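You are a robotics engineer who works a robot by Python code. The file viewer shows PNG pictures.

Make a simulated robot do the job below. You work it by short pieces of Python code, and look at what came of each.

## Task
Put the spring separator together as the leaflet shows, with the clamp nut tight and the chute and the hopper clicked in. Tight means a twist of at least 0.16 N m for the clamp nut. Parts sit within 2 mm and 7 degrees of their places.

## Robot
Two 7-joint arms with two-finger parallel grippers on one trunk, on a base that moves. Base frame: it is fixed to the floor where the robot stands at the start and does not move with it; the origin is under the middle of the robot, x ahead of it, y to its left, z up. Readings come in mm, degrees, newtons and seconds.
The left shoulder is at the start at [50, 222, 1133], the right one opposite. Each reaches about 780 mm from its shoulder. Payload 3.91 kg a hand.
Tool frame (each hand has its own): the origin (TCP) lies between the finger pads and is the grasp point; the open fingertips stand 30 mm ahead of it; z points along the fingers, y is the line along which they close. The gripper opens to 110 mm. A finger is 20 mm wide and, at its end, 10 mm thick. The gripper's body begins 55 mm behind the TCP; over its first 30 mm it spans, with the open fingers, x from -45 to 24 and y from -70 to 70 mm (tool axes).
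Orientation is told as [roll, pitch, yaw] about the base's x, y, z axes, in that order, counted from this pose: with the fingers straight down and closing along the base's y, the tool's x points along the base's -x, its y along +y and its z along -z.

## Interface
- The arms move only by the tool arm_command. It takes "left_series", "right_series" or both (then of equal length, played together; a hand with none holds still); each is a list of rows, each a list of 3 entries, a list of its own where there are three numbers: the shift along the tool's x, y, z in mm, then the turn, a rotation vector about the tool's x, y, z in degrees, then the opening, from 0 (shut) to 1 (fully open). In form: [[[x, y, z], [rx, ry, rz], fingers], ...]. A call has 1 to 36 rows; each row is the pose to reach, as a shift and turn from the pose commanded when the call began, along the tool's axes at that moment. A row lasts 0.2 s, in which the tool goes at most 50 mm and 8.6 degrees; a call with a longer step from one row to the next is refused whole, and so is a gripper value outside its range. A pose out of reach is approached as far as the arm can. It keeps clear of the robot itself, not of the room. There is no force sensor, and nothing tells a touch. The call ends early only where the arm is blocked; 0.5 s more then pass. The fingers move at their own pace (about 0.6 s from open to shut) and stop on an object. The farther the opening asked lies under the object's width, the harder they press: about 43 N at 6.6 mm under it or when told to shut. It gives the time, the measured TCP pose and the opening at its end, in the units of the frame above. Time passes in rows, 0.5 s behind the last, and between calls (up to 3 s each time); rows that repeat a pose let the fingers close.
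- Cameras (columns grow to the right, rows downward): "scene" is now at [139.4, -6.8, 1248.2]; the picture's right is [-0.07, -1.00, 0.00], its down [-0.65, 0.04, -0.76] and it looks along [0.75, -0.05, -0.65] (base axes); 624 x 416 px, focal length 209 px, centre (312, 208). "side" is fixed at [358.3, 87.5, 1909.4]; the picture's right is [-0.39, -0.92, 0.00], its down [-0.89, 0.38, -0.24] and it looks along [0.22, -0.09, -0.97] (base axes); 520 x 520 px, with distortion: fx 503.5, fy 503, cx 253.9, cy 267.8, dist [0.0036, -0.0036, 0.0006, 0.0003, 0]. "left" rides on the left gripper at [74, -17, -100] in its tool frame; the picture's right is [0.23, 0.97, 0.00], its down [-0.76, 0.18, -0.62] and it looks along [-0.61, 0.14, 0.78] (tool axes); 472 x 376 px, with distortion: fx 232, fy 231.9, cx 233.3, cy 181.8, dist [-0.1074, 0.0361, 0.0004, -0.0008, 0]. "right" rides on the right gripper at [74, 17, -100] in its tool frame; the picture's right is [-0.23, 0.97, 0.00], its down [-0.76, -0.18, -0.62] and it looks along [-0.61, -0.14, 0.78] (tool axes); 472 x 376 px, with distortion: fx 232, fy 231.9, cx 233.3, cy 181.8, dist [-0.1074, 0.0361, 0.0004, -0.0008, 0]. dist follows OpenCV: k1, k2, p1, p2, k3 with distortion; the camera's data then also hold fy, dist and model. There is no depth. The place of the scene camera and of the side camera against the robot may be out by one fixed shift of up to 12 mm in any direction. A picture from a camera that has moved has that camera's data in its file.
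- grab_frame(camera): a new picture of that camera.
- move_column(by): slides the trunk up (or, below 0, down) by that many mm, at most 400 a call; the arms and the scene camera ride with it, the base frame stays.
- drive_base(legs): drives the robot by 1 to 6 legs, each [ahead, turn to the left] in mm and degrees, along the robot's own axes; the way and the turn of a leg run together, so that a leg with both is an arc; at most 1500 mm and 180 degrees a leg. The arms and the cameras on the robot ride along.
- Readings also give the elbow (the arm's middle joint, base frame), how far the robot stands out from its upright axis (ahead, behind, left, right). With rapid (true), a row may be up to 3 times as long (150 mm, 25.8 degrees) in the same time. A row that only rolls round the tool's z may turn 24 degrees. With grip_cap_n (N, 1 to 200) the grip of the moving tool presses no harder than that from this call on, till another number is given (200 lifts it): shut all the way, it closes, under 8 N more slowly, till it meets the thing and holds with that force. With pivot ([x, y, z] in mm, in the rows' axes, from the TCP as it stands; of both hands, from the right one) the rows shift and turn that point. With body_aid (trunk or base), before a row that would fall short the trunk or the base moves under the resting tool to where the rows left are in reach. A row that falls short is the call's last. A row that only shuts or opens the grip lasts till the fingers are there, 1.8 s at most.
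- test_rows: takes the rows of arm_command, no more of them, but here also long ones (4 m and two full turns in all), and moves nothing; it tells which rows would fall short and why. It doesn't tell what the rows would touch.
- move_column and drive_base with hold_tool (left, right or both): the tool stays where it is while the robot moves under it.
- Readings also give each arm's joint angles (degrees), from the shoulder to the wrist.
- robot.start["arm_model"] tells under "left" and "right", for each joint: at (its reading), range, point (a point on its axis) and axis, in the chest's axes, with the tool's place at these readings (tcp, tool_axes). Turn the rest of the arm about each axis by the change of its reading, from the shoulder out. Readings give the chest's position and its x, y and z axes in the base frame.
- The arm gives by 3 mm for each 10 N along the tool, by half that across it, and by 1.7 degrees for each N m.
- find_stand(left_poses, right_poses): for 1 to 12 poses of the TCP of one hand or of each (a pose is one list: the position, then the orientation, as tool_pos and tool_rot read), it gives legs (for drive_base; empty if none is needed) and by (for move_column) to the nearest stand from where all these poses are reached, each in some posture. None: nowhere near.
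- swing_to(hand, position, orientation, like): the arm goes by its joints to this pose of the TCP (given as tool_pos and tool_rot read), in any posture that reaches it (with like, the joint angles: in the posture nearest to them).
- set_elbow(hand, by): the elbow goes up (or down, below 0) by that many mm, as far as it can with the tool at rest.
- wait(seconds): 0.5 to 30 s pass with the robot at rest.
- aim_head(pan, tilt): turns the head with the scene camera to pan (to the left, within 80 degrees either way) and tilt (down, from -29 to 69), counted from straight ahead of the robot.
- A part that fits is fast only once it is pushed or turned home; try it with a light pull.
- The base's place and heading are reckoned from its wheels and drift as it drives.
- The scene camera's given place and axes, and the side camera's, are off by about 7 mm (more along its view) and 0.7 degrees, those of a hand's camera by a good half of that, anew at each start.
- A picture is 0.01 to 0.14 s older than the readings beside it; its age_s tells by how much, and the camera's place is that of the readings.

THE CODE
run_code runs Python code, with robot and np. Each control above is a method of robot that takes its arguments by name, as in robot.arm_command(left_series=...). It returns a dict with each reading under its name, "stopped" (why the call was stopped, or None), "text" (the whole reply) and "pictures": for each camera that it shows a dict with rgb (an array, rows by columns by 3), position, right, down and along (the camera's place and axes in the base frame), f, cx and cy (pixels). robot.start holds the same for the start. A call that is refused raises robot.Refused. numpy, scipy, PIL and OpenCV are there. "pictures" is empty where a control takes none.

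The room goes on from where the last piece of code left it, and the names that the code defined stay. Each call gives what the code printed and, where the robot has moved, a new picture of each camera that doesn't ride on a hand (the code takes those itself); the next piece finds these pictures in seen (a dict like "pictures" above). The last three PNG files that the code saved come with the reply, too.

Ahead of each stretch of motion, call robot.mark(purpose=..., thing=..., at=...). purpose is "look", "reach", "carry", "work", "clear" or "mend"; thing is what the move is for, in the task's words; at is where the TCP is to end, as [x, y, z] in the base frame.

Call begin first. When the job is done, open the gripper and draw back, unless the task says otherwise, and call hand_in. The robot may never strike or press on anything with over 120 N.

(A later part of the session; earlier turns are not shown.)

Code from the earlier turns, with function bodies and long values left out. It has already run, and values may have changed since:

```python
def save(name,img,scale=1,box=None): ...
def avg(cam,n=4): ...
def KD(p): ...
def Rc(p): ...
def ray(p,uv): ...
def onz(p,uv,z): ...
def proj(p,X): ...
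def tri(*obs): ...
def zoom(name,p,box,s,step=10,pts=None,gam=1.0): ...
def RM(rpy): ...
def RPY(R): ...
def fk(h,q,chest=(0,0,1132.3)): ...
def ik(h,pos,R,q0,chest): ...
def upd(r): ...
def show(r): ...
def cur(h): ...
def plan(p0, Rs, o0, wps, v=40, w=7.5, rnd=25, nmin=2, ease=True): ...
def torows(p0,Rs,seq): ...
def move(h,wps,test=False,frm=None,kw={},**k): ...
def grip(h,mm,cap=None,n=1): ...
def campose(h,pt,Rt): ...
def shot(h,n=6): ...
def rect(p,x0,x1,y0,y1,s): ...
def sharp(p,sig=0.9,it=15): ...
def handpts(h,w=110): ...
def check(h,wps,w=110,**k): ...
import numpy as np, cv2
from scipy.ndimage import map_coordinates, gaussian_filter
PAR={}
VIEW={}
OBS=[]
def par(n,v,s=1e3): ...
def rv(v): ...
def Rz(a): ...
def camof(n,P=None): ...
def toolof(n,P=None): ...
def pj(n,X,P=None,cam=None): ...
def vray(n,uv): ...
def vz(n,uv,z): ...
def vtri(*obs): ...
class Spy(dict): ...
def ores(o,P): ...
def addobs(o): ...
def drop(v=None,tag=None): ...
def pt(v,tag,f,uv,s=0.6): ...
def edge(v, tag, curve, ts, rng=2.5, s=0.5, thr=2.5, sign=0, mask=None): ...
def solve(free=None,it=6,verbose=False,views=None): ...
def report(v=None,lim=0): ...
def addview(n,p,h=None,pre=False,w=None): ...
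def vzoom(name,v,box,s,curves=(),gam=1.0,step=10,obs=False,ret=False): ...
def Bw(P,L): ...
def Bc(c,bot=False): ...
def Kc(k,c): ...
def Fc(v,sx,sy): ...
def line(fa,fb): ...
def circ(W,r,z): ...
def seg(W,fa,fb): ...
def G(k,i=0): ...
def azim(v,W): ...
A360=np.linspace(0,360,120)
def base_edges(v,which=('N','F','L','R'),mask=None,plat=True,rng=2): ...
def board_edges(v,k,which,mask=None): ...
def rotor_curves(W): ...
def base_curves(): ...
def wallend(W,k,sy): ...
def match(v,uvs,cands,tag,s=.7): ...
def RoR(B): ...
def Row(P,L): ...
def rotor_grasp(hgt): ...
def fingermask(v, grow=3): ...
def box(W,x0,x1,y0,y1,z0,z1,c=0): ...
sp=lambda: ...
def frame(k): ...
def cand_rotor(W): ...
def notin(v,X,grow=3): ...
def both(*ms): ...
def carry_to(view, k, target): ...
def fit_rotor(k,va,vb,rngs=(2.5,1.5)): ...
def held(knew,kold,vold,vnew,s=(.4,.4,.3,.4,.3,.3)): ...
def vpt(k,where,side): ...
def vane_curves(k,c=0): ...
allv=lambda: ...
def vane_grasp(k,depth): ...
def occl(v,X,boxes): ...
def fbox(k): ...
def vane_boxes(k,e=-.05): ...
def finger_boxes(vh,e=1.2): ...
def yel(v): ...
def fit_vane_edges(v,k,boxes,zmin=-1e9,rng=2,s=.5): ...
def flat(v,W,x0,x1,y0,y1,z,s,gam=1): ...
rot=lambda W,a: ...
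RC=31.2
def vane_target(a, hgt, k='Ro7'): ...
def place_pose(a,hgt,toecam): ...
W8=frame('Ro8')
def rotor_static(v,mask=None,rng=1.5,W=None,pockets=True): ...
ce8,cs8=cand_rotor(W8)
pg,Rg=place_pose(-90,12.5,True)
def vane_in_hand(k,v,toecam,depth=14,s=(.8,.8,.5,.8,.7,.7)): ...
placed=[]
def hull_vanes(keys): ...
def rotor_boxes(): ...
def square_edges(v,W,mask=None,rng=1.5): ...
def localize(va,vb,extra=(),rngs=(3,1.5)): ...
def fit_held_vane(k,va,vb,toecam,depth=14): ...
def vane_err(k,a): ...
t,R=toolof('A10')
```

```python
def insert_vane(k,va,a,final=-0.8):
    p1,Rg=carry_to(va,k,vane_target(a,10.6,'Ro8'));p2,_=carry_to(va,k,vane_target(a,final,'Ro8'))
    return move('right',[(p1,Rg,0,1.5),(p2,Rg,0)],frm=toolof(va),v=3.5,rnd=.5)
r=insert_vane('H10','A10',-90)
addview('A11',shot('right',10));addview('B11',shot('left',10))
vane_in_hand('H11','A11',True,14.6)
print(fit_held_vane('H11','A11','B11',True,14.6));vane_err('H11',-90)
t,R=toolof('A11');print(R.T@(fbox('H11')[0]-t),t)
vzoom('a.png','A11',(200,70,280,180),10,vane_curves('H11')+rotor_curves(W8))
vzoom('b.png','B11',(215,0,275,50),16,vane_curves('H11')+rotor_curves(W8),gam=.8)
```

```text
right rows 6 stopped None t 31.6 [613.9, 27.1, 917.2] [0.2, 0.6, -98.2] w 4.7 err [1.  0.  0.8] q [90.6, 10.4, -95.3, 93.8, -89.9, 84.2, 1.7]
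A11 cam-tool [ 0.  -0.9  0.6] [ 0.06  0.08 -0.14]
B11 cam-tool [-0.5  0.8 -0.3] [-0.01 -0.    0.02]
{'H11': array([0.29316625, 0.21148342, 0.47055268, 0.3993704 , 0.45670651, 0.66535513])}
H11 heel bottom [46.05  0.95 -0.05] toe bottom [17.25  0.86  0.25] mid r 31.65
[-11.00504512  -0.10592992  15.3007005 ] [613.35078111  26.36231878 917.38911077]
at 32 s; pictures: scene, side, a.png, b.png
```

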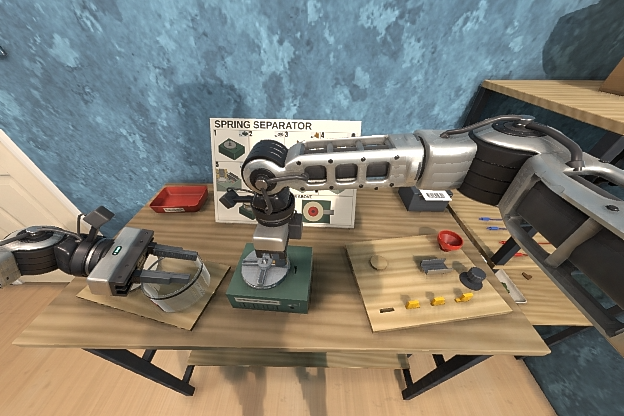

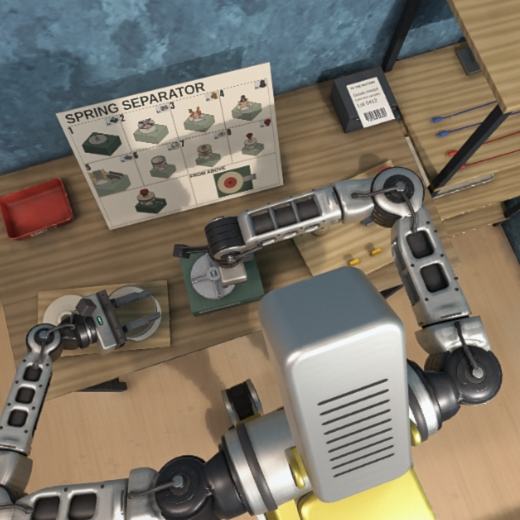

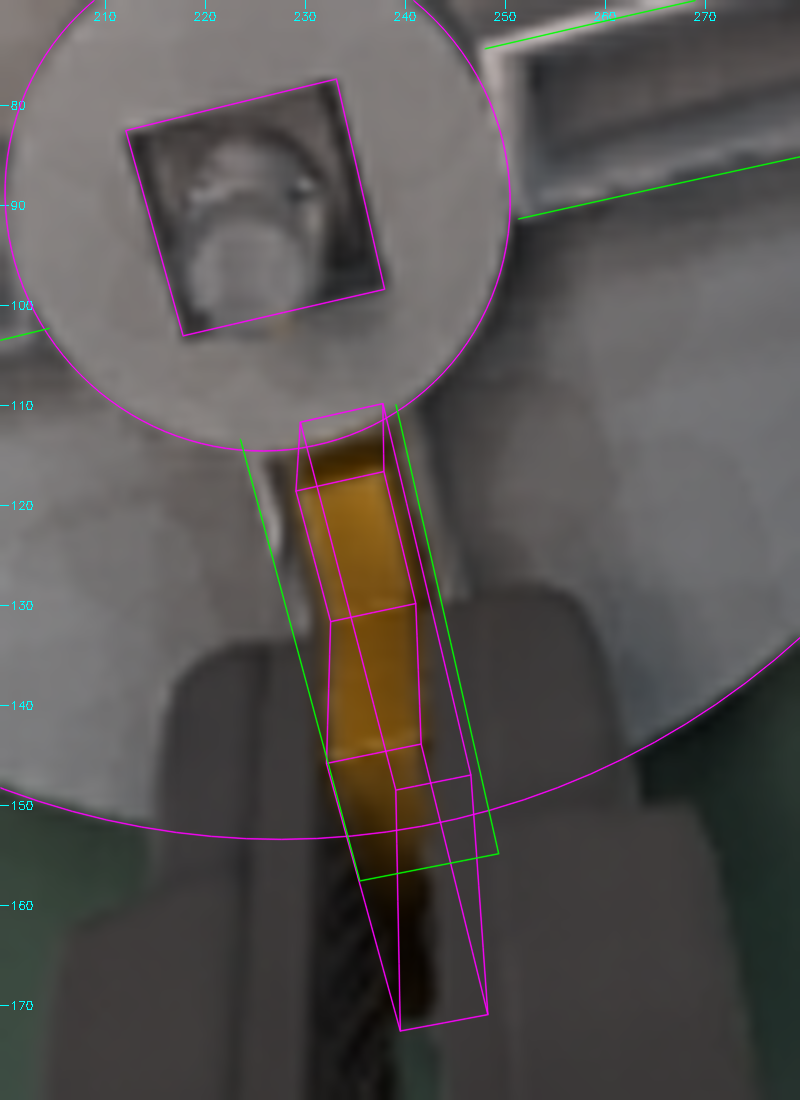

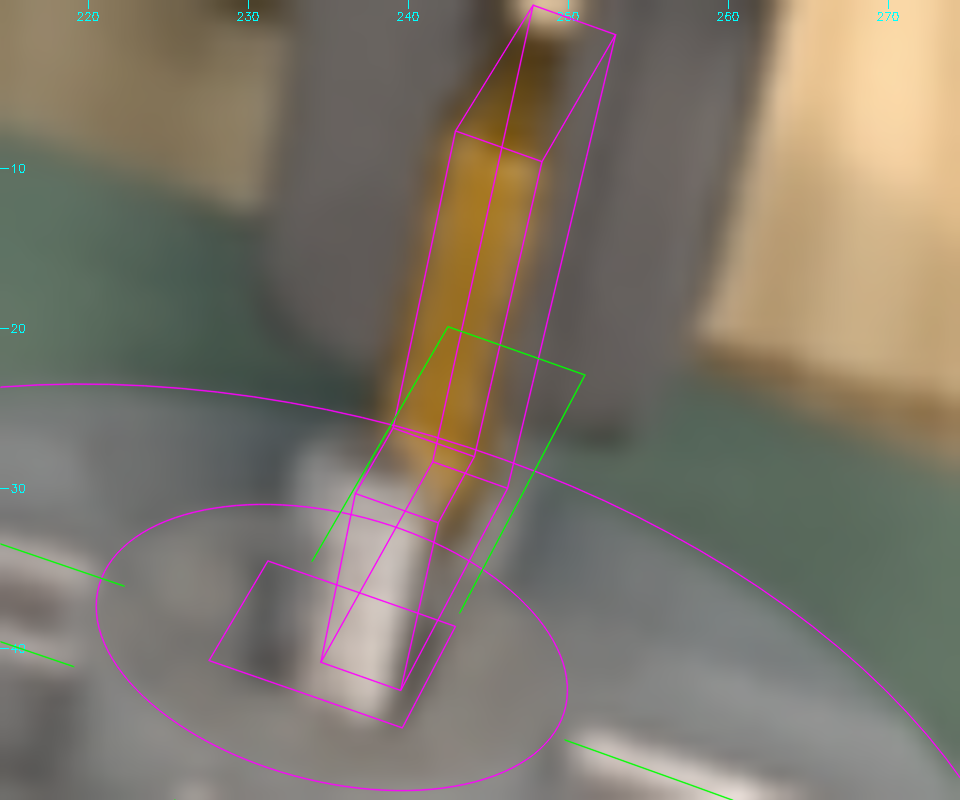

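```python
def release_and_reach(va,thing,k,name):
    t,R=toolof(va)
    robot.mark(purpose='clear',thing=thing,at=[float(t[0]),float(t[1]),float(t[2]+35)])
    grip('right',17)
    pg,Rg=vane_grasp(k,-12)
    robot.mark(purpose='reach',thing=name,at=[float(x) for x in vane_grasp(k,14)[0]])
    y0=RPY(R)[2]
    mid=[pg[0]+25,min(-120,pg[1]+90),952]
    return move('right',[(t+[0,0,42],R,17,20),(mid,[0,0,y0+(RPY(Rg)[2]-y0)*.75],20),(pg+[0,0,22],Rg,22),(pg,Rg,22,20)],frm=(t,R),v=42,rnd=18)
r=release_and_reach('A11','vane 1','V2','vane 2')
addview('A12',shot('right',10));addview('B12',shot('left',10));addview('C12',shot('scene',6))
def refit_board_vanes(v,ks):
    for rng in(3,1.5):
        board_edges2(v,rng)
        for k in ks: fit_vane_edges(v,k,finger_boxes(v)+sum([vane_boxes(j,.3) for j in ks if j!=k],[]),zmin=PAR['KR'][3]+4,rng=rng)
        solve(it=3,free=['v_'+v])
    solve(it=2,free=['v_'+v]+ks)
def board_edges2(v,rng):
    for w,(a,b) in dict(N=('NL','NR')).items(): edge(v,'eKR'+w,line(Kc('KR',a),Kc('KR',b)),np.linspace(.04,.96,60),rng=rng,mask=fingermask(v))
refit_board_vanes('A12',['V2','V3']);print(PAR['v_A12'],PAR['V2'])
vzoom('a.png','A12',(200,80,290,210),8,allv(),obs=True)
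par('P1',PAR['H11'],[1,1,1,1,2,2]);placed.append('P1')
vzoom('b.png','B12',(170,0,305,100),8,vane_curves('P1'),gam=.8)
```

```text
right grip None [613.9, 27.2, 917.0] [0.2, 0.6, -98.2] w 16.8
right rows 12 stopped None t 35.2 [531.8, -238.1, 875.6] [-0.4, 0.1, -86.7] w 22.0 err [-3.8 -0.2  0.1] q [86.5, 66.4, -101.3, 131.1, -100.3, 80.2, -27.5]
A12 cam-tool [ 2.  -1.2 -0.1] [-0.07 -0.   -0.08]
B12 cam-tool [-0.4  0.8 -0.3] [ 0.09 -0.05  0.11]
[ 0.93883249  0.47882238  0.25177153 -0.04073825 -0.03908046 -0.00232164] [ 535.01045242 -228.14400229  -86.63469037  833.57366199    0.52478952   -0.2047718 ]
at 35 s; pictures: scene, side, a.png, b.png
```

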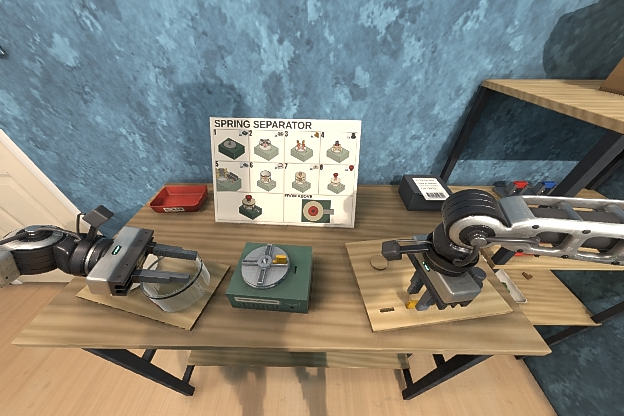

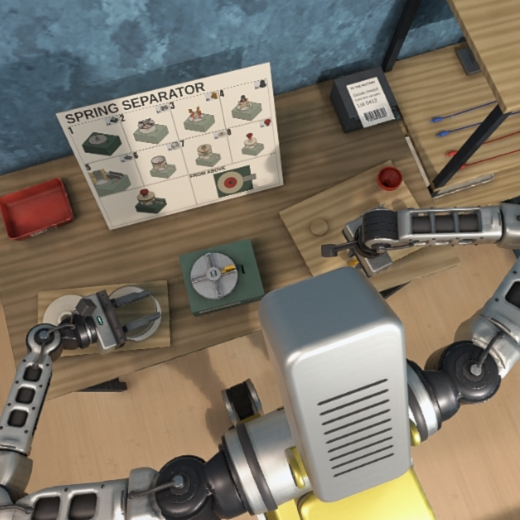

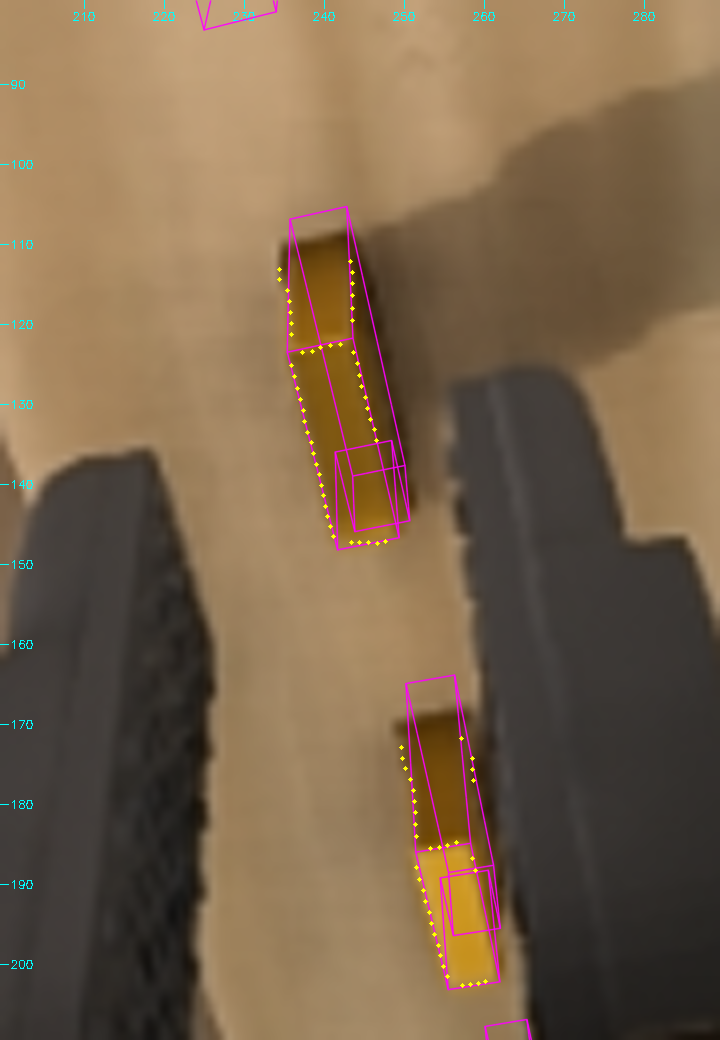

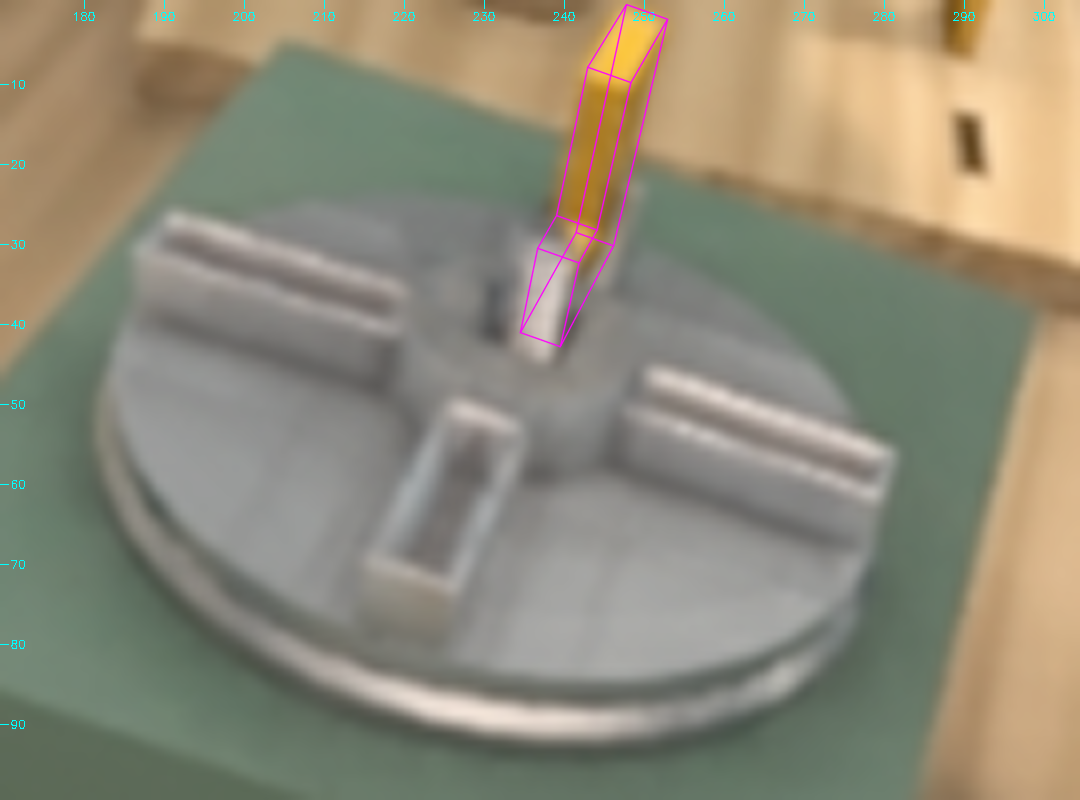

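```python
def ridge(v,tag,curve,ts,rng=1.5,s=.5,thr=6,mask=None):
    ts=np.array(ts,float);a=pj(v,curve(PAR,ts));b=pj(v,curve(PAR,ts+1e-3));t=b-a;t/=np.linalg.norm(t,axis=1)[:,None];n=np.c_[-t[:,1],t[:,0]]
    im=VIEW[v]['f'].mean(2);ds=np.arange(-rng-1.5,rng+1.51,.25)
    q=a[:,None]+n[:,None]*ds[None,:,None];prof=map_coordinates(im,[q[...,1],q[...,0]],order=3,mode='nearest',prefilter=False)
    G_=prof[:,6:-6]-(prof[:,:-12]+prof[:,12:])/2;dd=ds[6:-6];i=G_.argmax(1)
    ok=(i>0)&(i<len(dd)-1)&(G_.max(1)>thr)&(a[:,0]>3)&(a[:,0]<468)&(a[:,1]>3)
    if mask is not None: ok&=mask(a)
    if ok.sum()<2: drop(v,tag);return 0
    i=np.clip(i,1,len(dd)-2);r=np.arange(len(i));y0,y1,y2=G_[r,i-1],G_[r,i],G_[r,i+1];off=dd[i]+.125*(y0-y2)/np.minimum(y0-2*y1+y2,-1e-9);tk=ts[ok]
    addobs(dict(v=v,tag=tag,f=lambda P:curve(P,tk),uv=(a+n*off[:,None])[ok],n=n[ok],s=s*max(1,np.sqrt(ok.sum()/12.))));return ok.sum()
par('rid',[4.5,8.2],[.5,.5])
def pocket_ridges(v,mk,rng=1.5):
    for a in(0,90,180,270):
        for sy in(-1,1):
            ridge(v,'eRid%d%d'%(a,sy),seg(rot(W8,a),(lambda sy:lambda P:(18,sy*P['rid'][0],P['rid'][1]))(sy),(lambda sy:lambda P:(45,sy*P['rid'][0],P['rid'][1]))(sy)),np.linspace(0,1,14),rng=rng,mask=mk)
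def refit_rotor(va,vb,extra=()):
    # the rotor has a little play on its square: refit it from the newest pictures only
    old=PAR['Ro8'].copy()
    OBS[:]=[o for o in OBS if 'Ro8' not in o['dep'] or o['v'] in(va,vb)]
    par('Ro8',old,[.4,.4,1.5,.2,.15,.15]);free=['Ro8','rid']+['v_'+v for v in(va,vb) if v]
    for rng in(1.8,1.3):
        ex_=[]
        if va:
            pocket_ridges(va,both(fingermask(va),notin(va,hull_vanes(placed)+list(extra),2)),rng)
            ex_=[o+np.array([[x,y,z] for x in(lo[0],hi[0]) for y in(lo[1],hi[1]) for z in(lo[2],hi[2])])@R.T for o,R,lo,hi in finger_boxes(va)[:4]]
        if vb: pocket_ridges(vb,notin(vb,hull_vanes(placed)+list(extra)+ex_,2),rng)
        solve(it=3,free=free)
    print('rotor-base',(PAR['Ro8'][:4]-PAR['B']).round(2),PAR['rid'].round(2))
def fit_held_vane(k,va,vb,toecam,depth=14,rr=True):
    localize(va,vb,hull_vanes([k]))
    if rr: refit_rotor(va,vb,hull_vanes([k]))
    vane_in_hand(k,va,toecam,depth)
    others=sum([vane_boxes(p,.8) for p in placed],[])
    for rng in(2.2,1.5):
        n1=fit_vane_edges(va,k,finger_boxes(va,.5)+others+rotor_boxes(),rng=rng);n2=fit_vane_edges(vb,k,finger_boxes(va,1.)+others+rotor_boxes(),rng=rng,s=.6)
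        sd=solve(it=3,free=[k])
    t,R=toolof(va);print('heel in tool',(R.T@(fbox(k)[0]-t)).round(2),'sd',sd[k].round(2))
def place_pose(a,hgt,toecam):
    x,y,yaw,z=vane_target(a,hgt,'Ro8');c=np.array([x,y,z+16])+Rz(yaw)@[PAR['Vd'][0]/2,0,0]
    return c,RM([0,0,yaw+180 if toecam else yaw])
def pick_and_carry(k,va,name,a,toecam):
    pg,Rg=vane_grasp(k,14);t,R=toolof(va)
    move('right',[(pg+[0,0,16],Rg,20),(pg,Rg,16)],frm=(t,R),v=11,rnd=5)
    r=grip('right',0,cap=30);assert 3<r['right_gripper_width']<7
    t,R=pg,Rg
    pg,Rg=place_pose(a,13,toecam);y0,y1=RPY(R)[2],RPY(Rg)[2]
    robot.mark(purpose='carry',thing=name,at=[float(x) for x in place_pose(a,0,toecam)[0]])
    mid=t+(pg-t)*.6;mid[2]=958
    return move('right',[(t+[0,0,45],R,0,22),(mid,[0,0,y0+(y1-y0)*.65],0),(pg+[0,0,27],Rg,0),(pg,Rg,0,14)],frm=(t,R),v=42,rnd=14)
localize(None,'B12');refit_rotor(None,'B12')
r=pick_and_carry('V2','A12','vane 2',180,False)
addview('A13',shot('right',10));addview('B13',shot('left',10));addview('C13',shot('scene',6))
vane_in_hand('H13','A13',False);fit_held_vane('H13','A13','B13',False);vane_err('H13',180)
vzoom('a.png','A13',(190,90,300,200),9,vane_curves('H13')+rotor_curves(W8),obs=True)
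vzoom('b.png','B13',(230,0,310,75),13,vane_curves('H13')+rotor_curves(W8),gam=.8,obs=True)
vzoom('c.png','A13',(0,0,472,240),3,base_curves(),step=20)
```

```text
rotor-base [-0.26 -0.12  1.6  11.42] [4.51 8.28]
right rows 4 stopped None t 36.5 [534.4, -236.2, 850.3] [0.1, 0.0, -86.4] w 15.8 err [-1.2  1.7  0.8] q [82.9, 65.0, -103.0, 129.4, -105.1, 77.0, -27.1]
right grip None [534.4, -236.2, 850.4] [0.1, 0.0, -86.4] w 5.2
right rows 16 stopped None t 41.3 [581.4, 67.9, 929.5] [-0.2, 0.0, -6.8] w 5.2 err [-0.8  2.  -1.3] q [91.0, 3.0, -93.6, 93.0, -89.1, 86.5, -83.2]
A13 cam-tool [ 1.  -0.   0.9] [0.13 0.1  0.03]
B13 cam-tool [-0.5  0.8 -0.3] [-0.11 -0.09  0.31]
rotor-base [-0.08 -0.03  1.71 11.5 ] [4.52 8.33]
heel in tool [ 8.67 -0.19 16.09] sd [0.14 0.32 0.48 0.23 0.65 0.3 ]
H13 heel bottom [45.06 -1.16 11.81] toe bottom [16.25 -1.15 11.98] mid r 30.66
at 41 s; pictures: scene, side, a.png, b.png, c.png
```

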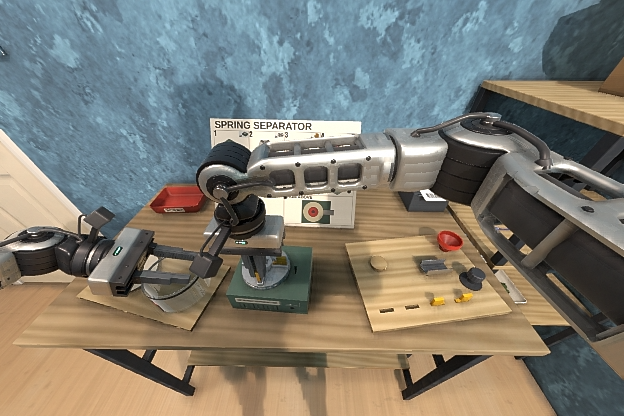

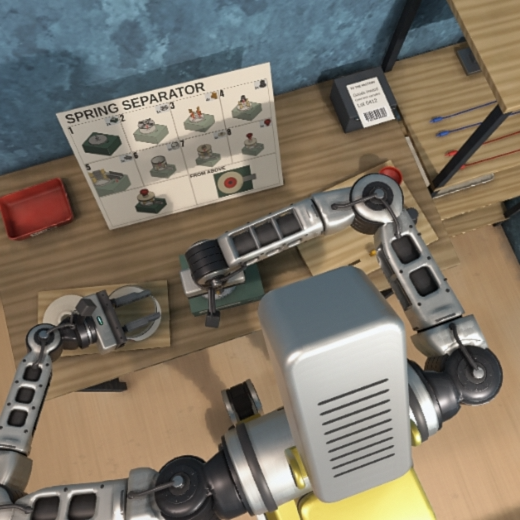

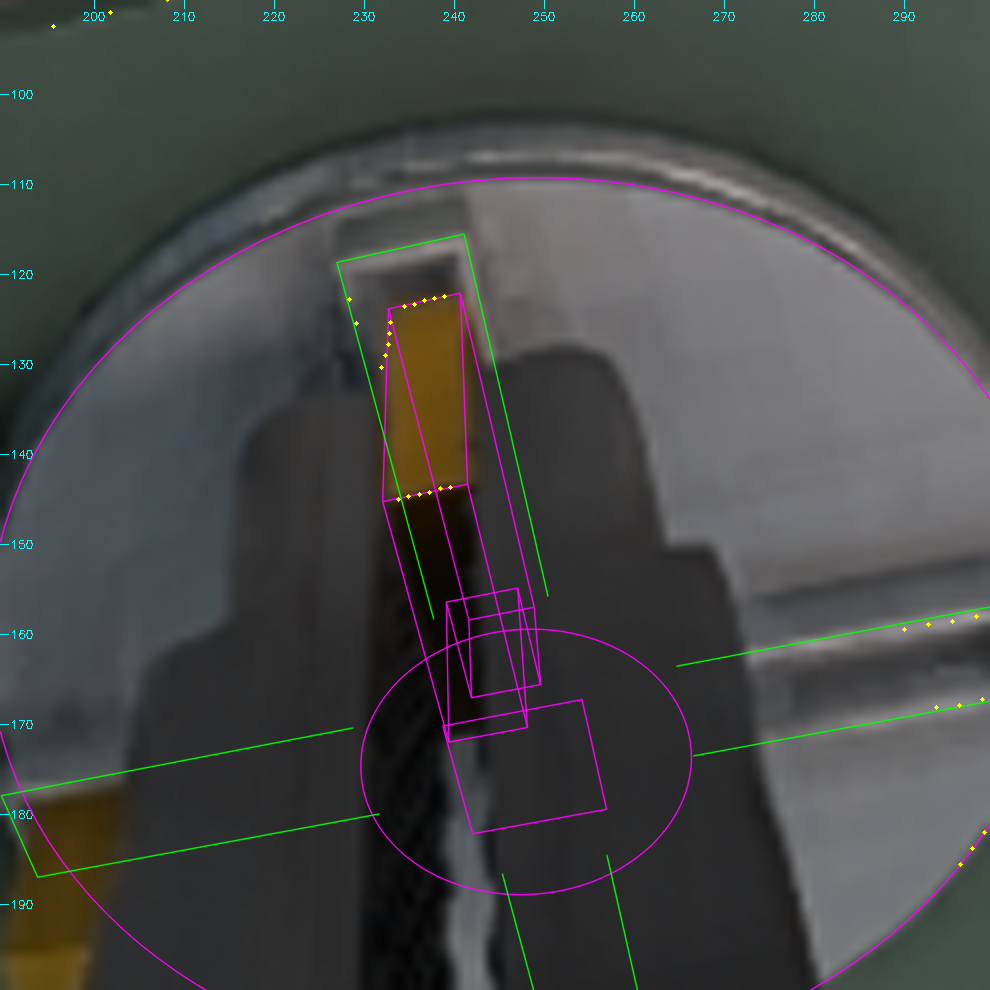

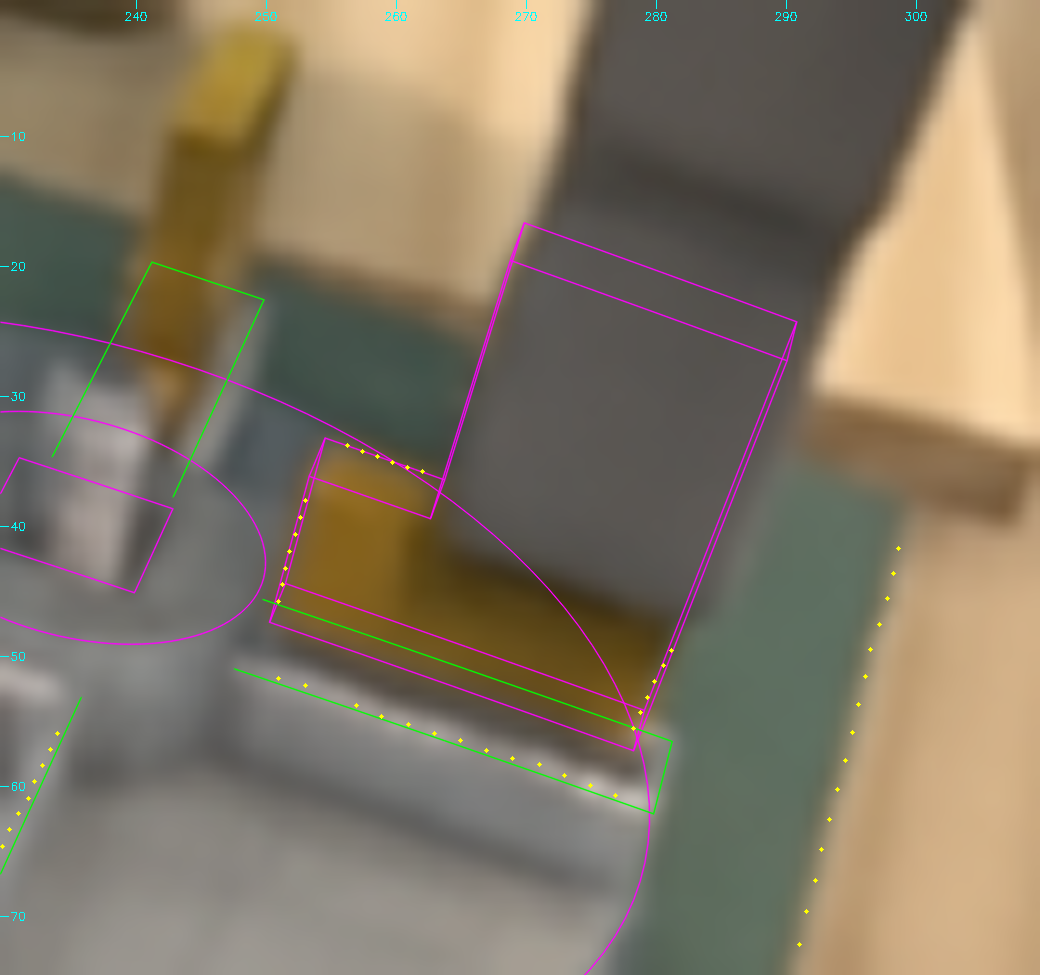

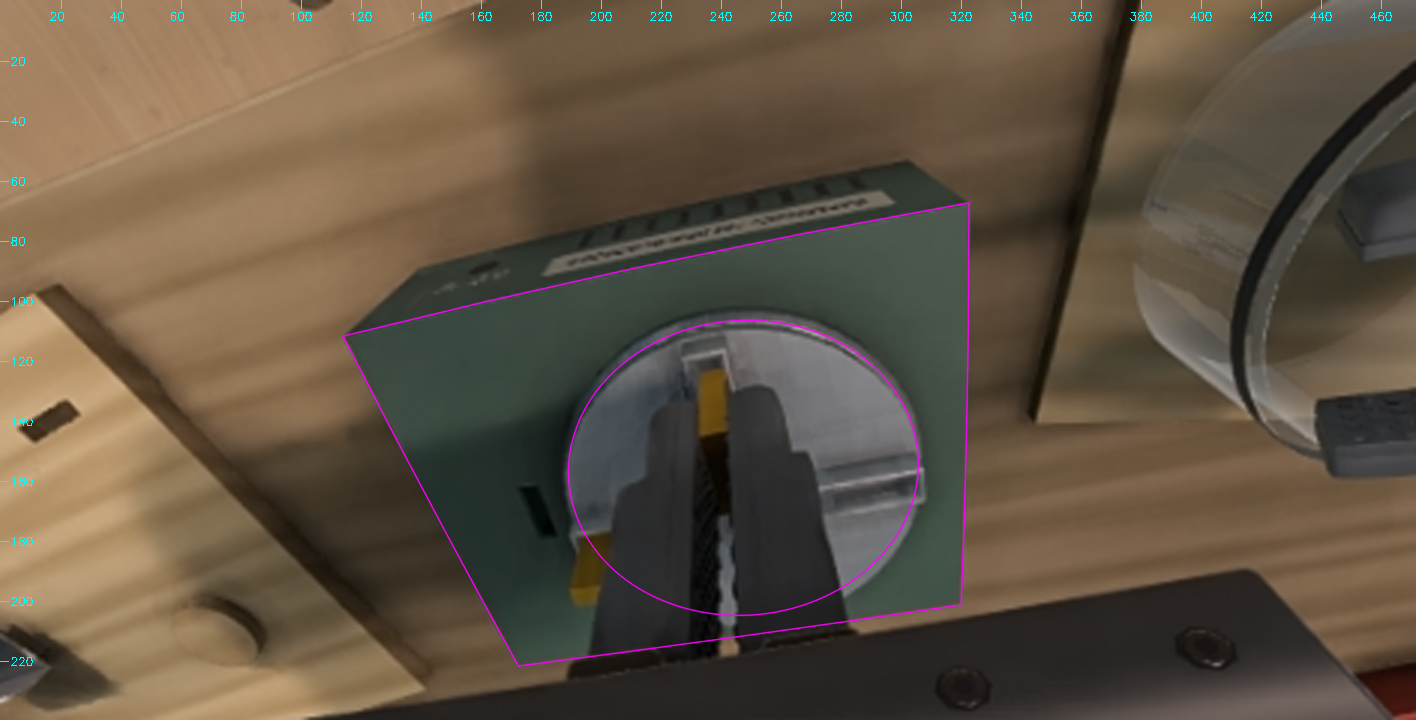

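```python
r=insert_vane('H13','A13',180)
addview('A14',shot('right',10));addview('B14',shot('left',10))
vane_in_hand('H14','A14',False);fit_held_vane('H14','A14','B14',False);vane_err('H14',180)
vzoom('a.png','A14',(190,90,300,200),8,vane_curves('H14')+rotor_curves(W8))
vzoom('b.png','B14',(230,10,310,85),12,vane_curves('H14')+rotor_curves(W8),gam=.8)
```

```text
right rows 6 stopped None t 42.8 [580.0, 67.0, 917.4] [-0.2, 0.0, -6.8] w 5.2 err [-1.4  0.8  0.3] q [89.8, 3.1, -94.6, 93.1, -90.2, 85.5, -83.2]
A14 cam-tool [ 3.1 -0.5  0.6] [0.04 0.1  0.  ]
B14 cam-tool [-0.5  0.4 -1. ] [ 0.18 -0.05 -0.09]
rotor-base [-0.13  0.06  1.49 11.54] [4.52 8.36]
heel in tool [ 8.74  0.43 16.08] sd [0.25 0.7  0.49 0.47 0.68 0.66]
H14 heel bottom [45.68 -0.2  -0.03] toe bottom [16.88 -0.32 -0.15] mid r 31.28
at 43 s; pictures: scene, side, a.png, b.png
```

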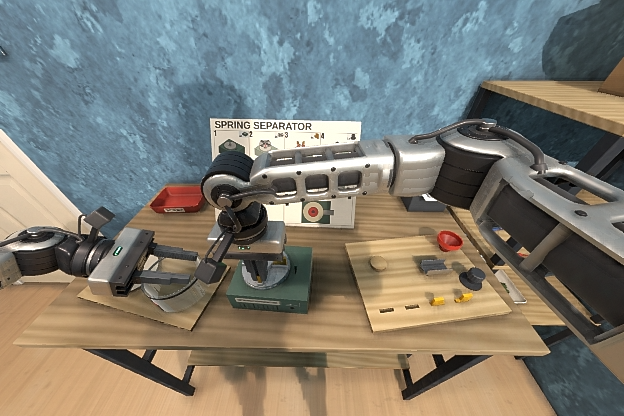

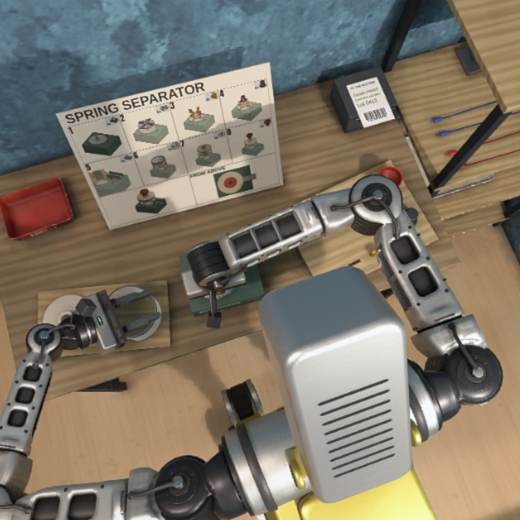

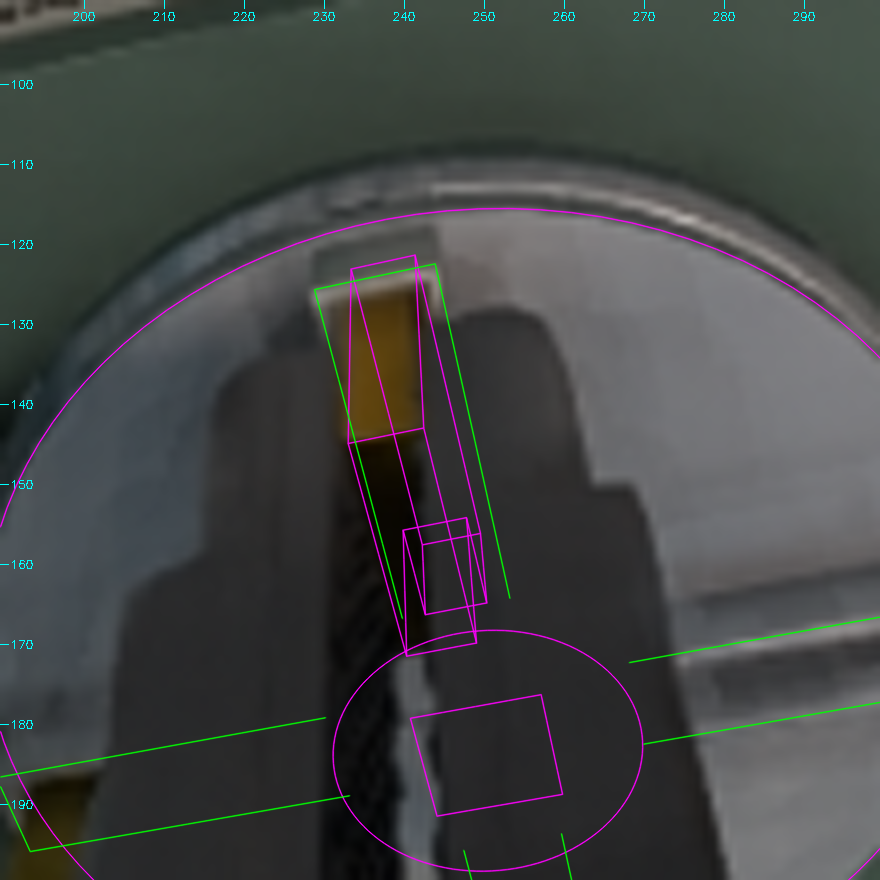

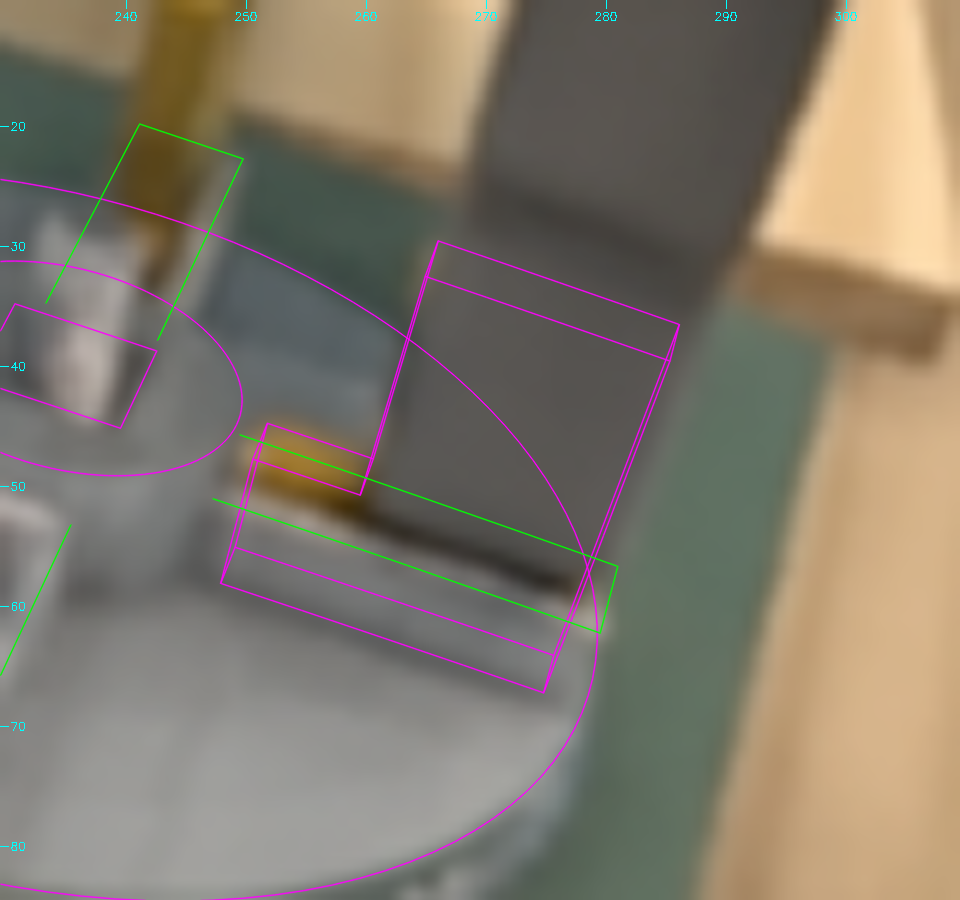

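```python
r=release_and_reach('A14','vane 2','V3','vane 3')
addview('A15',shot('right',10));addview('B15',shot('left',10))
refit_board_vanes('A15',['V3','V4']);print(PAR['v_A15'],PAR['V3'])
par('P2',PAR['H14'],[1,1,1,1,2,2]);placed.append('P2')
vzoom('a.png','A15',(200,80,290,210),7,allv(),obs=True)
vzoom('b.png','B15',(170,0,305,100),7,vane_curves('P2'),gam=.8)
vzoom('c.png','A15',(230,60,472,240),5,step=20)
```

```text
right grip None [581.2, 66.5, 916.7] [-0.3, 0.1, -6.8] w 17.1
right rows 16 stopped None t 47.1 [537.5, -292.2, 873.9] [-0.1, 0.3, -86.6] w 22.0 err [-1.5  1.4 -1.5] q [84.4, 76.1, -98.9, 128.1, -99.8, 79.4, -40.4]
A15 cam-tool [ 3.  -0.4  0.6] [ 0.04 -0.06  0.01]
B15 cam-tool [-0.6  0.4 -1. ] [ 0.18 -0.1  -0.  ]
[ 0.76521632  0.20559322  0.11530555 -0.02629167 -0.02698537 -0.03931767] [ 538.48687916 -283.82681911  -87.12686542  833.38321155    0.08970945   -0.58137401]
at 47 s; pictures: scene, side, a.png, b.png, c.png
```

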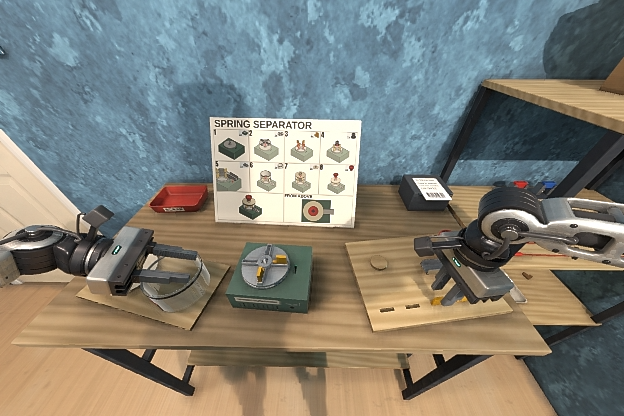

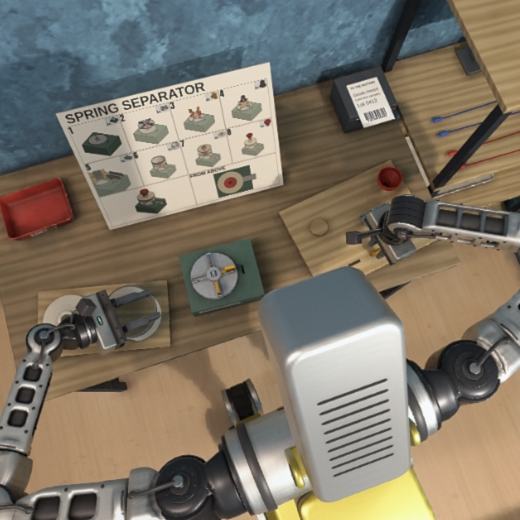

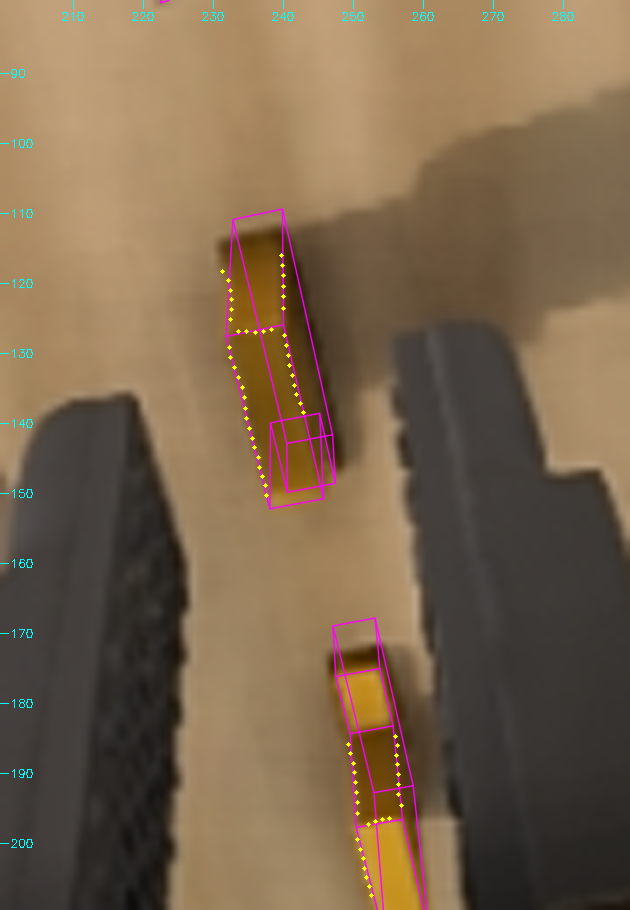

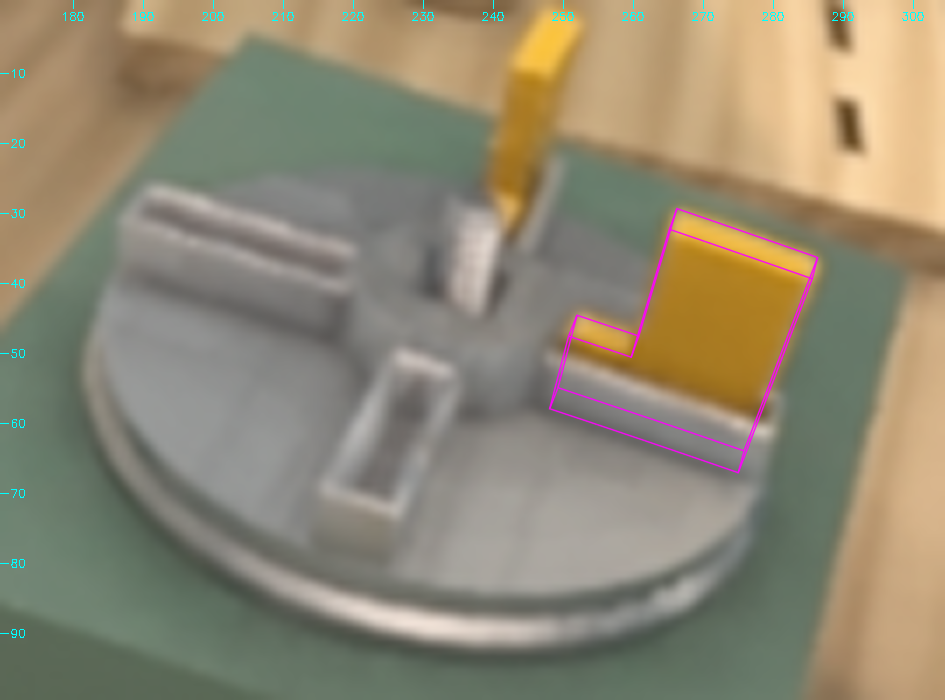

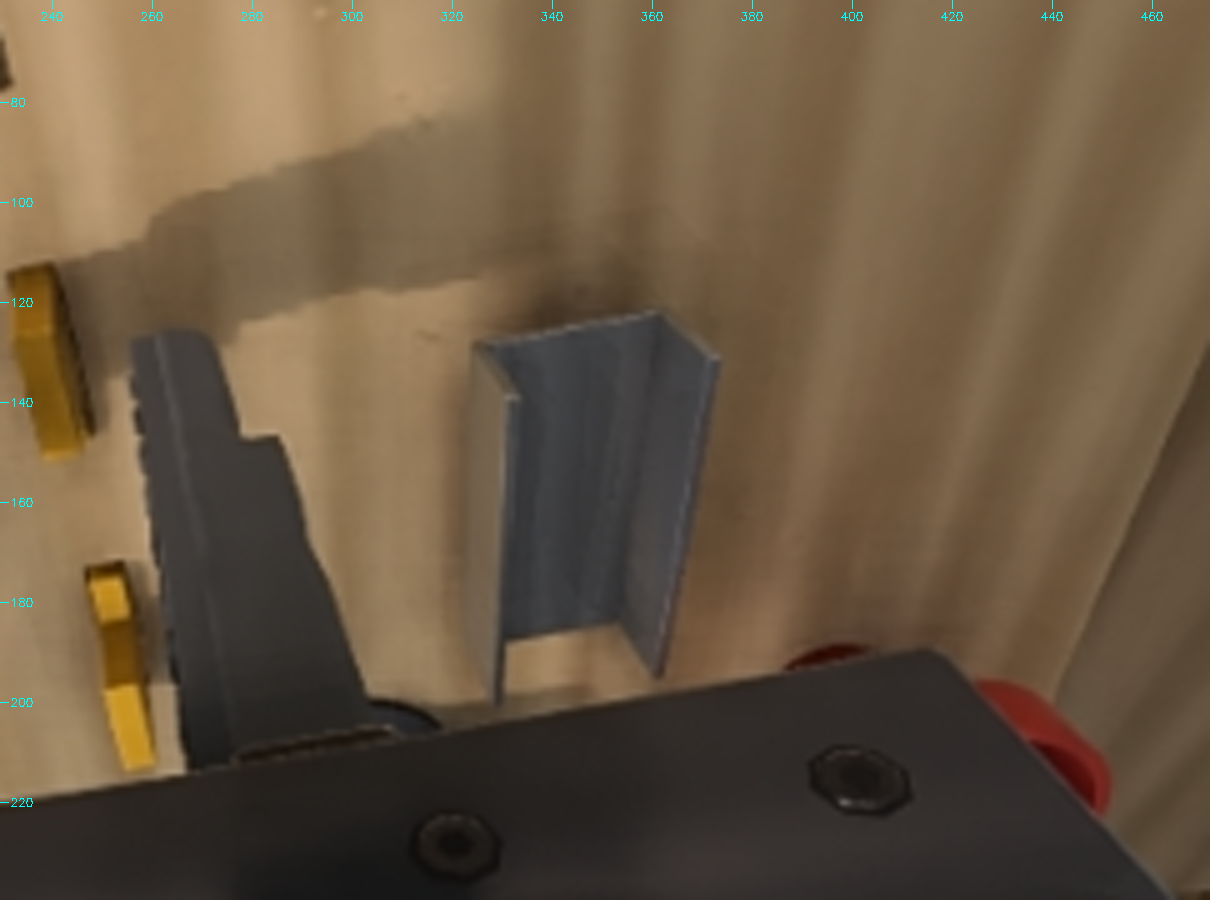

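```python
r=pick_and_carry('V3','A15','vane 3',90,False)
addview('A16',shot('right',10));addview('B16',shot('left',10))
vane_in_hand('H16','A16',False);fit_held_vane('H16','A16','B16',False);vane_err('H16',90)
vzoom('a.png','A16',(190,90,300,200),9,vane_curves('H16')+rotor_curves(W8),obs=True)
vzoom('b.png','B16',(195,10,265,85),13,vane_curves('H16')+rotor_curves(W8),gam=.8,obs=True)
```

```text
right rows 4 stopped None t 48.2 [537.8, -294.8, 848.2] [0.0, 0.3, -86.2] w 16.6 err [-1.2 -1.2 -1.2] q [83.1, 75.2, -103.2, 126.4, -103.4, 75.0, -40.6]
right grip None [537.9, -294.6, 848.2] [-0.1, -0.1, -86.4] w 4.9
right rows 15 stopped None t 53.0 [620.7, 95.8, 930.1] [-0.3, 0.2, -96.7] w 4.9 err [-1.5 -1.5 -0.8] q [91.2, -3.4, -93.9, 78.1, -87.7, 86.2, -2.0]
A16 cam-tool [2.  0.1 1.4] [-0.13  0.06 -0.02]
B16 cam-tool [-0.5  0.4 -1. ] [-0.03 -0.06  0.11]
rotor-base [-0.    0.15  1.47 11.57] [4.53 8.25]
heel in tool [10.19 -0.02 15.33] sd [0.25 0.2  0.48 0.25 0.35 0.6 ]
H16 heel bottom [44.29  0.78 13.11] toe bottom [15.49  0.73 12.89] mid r 29.89
at 53 s; pictures: scene, side, a.png, b.png
```

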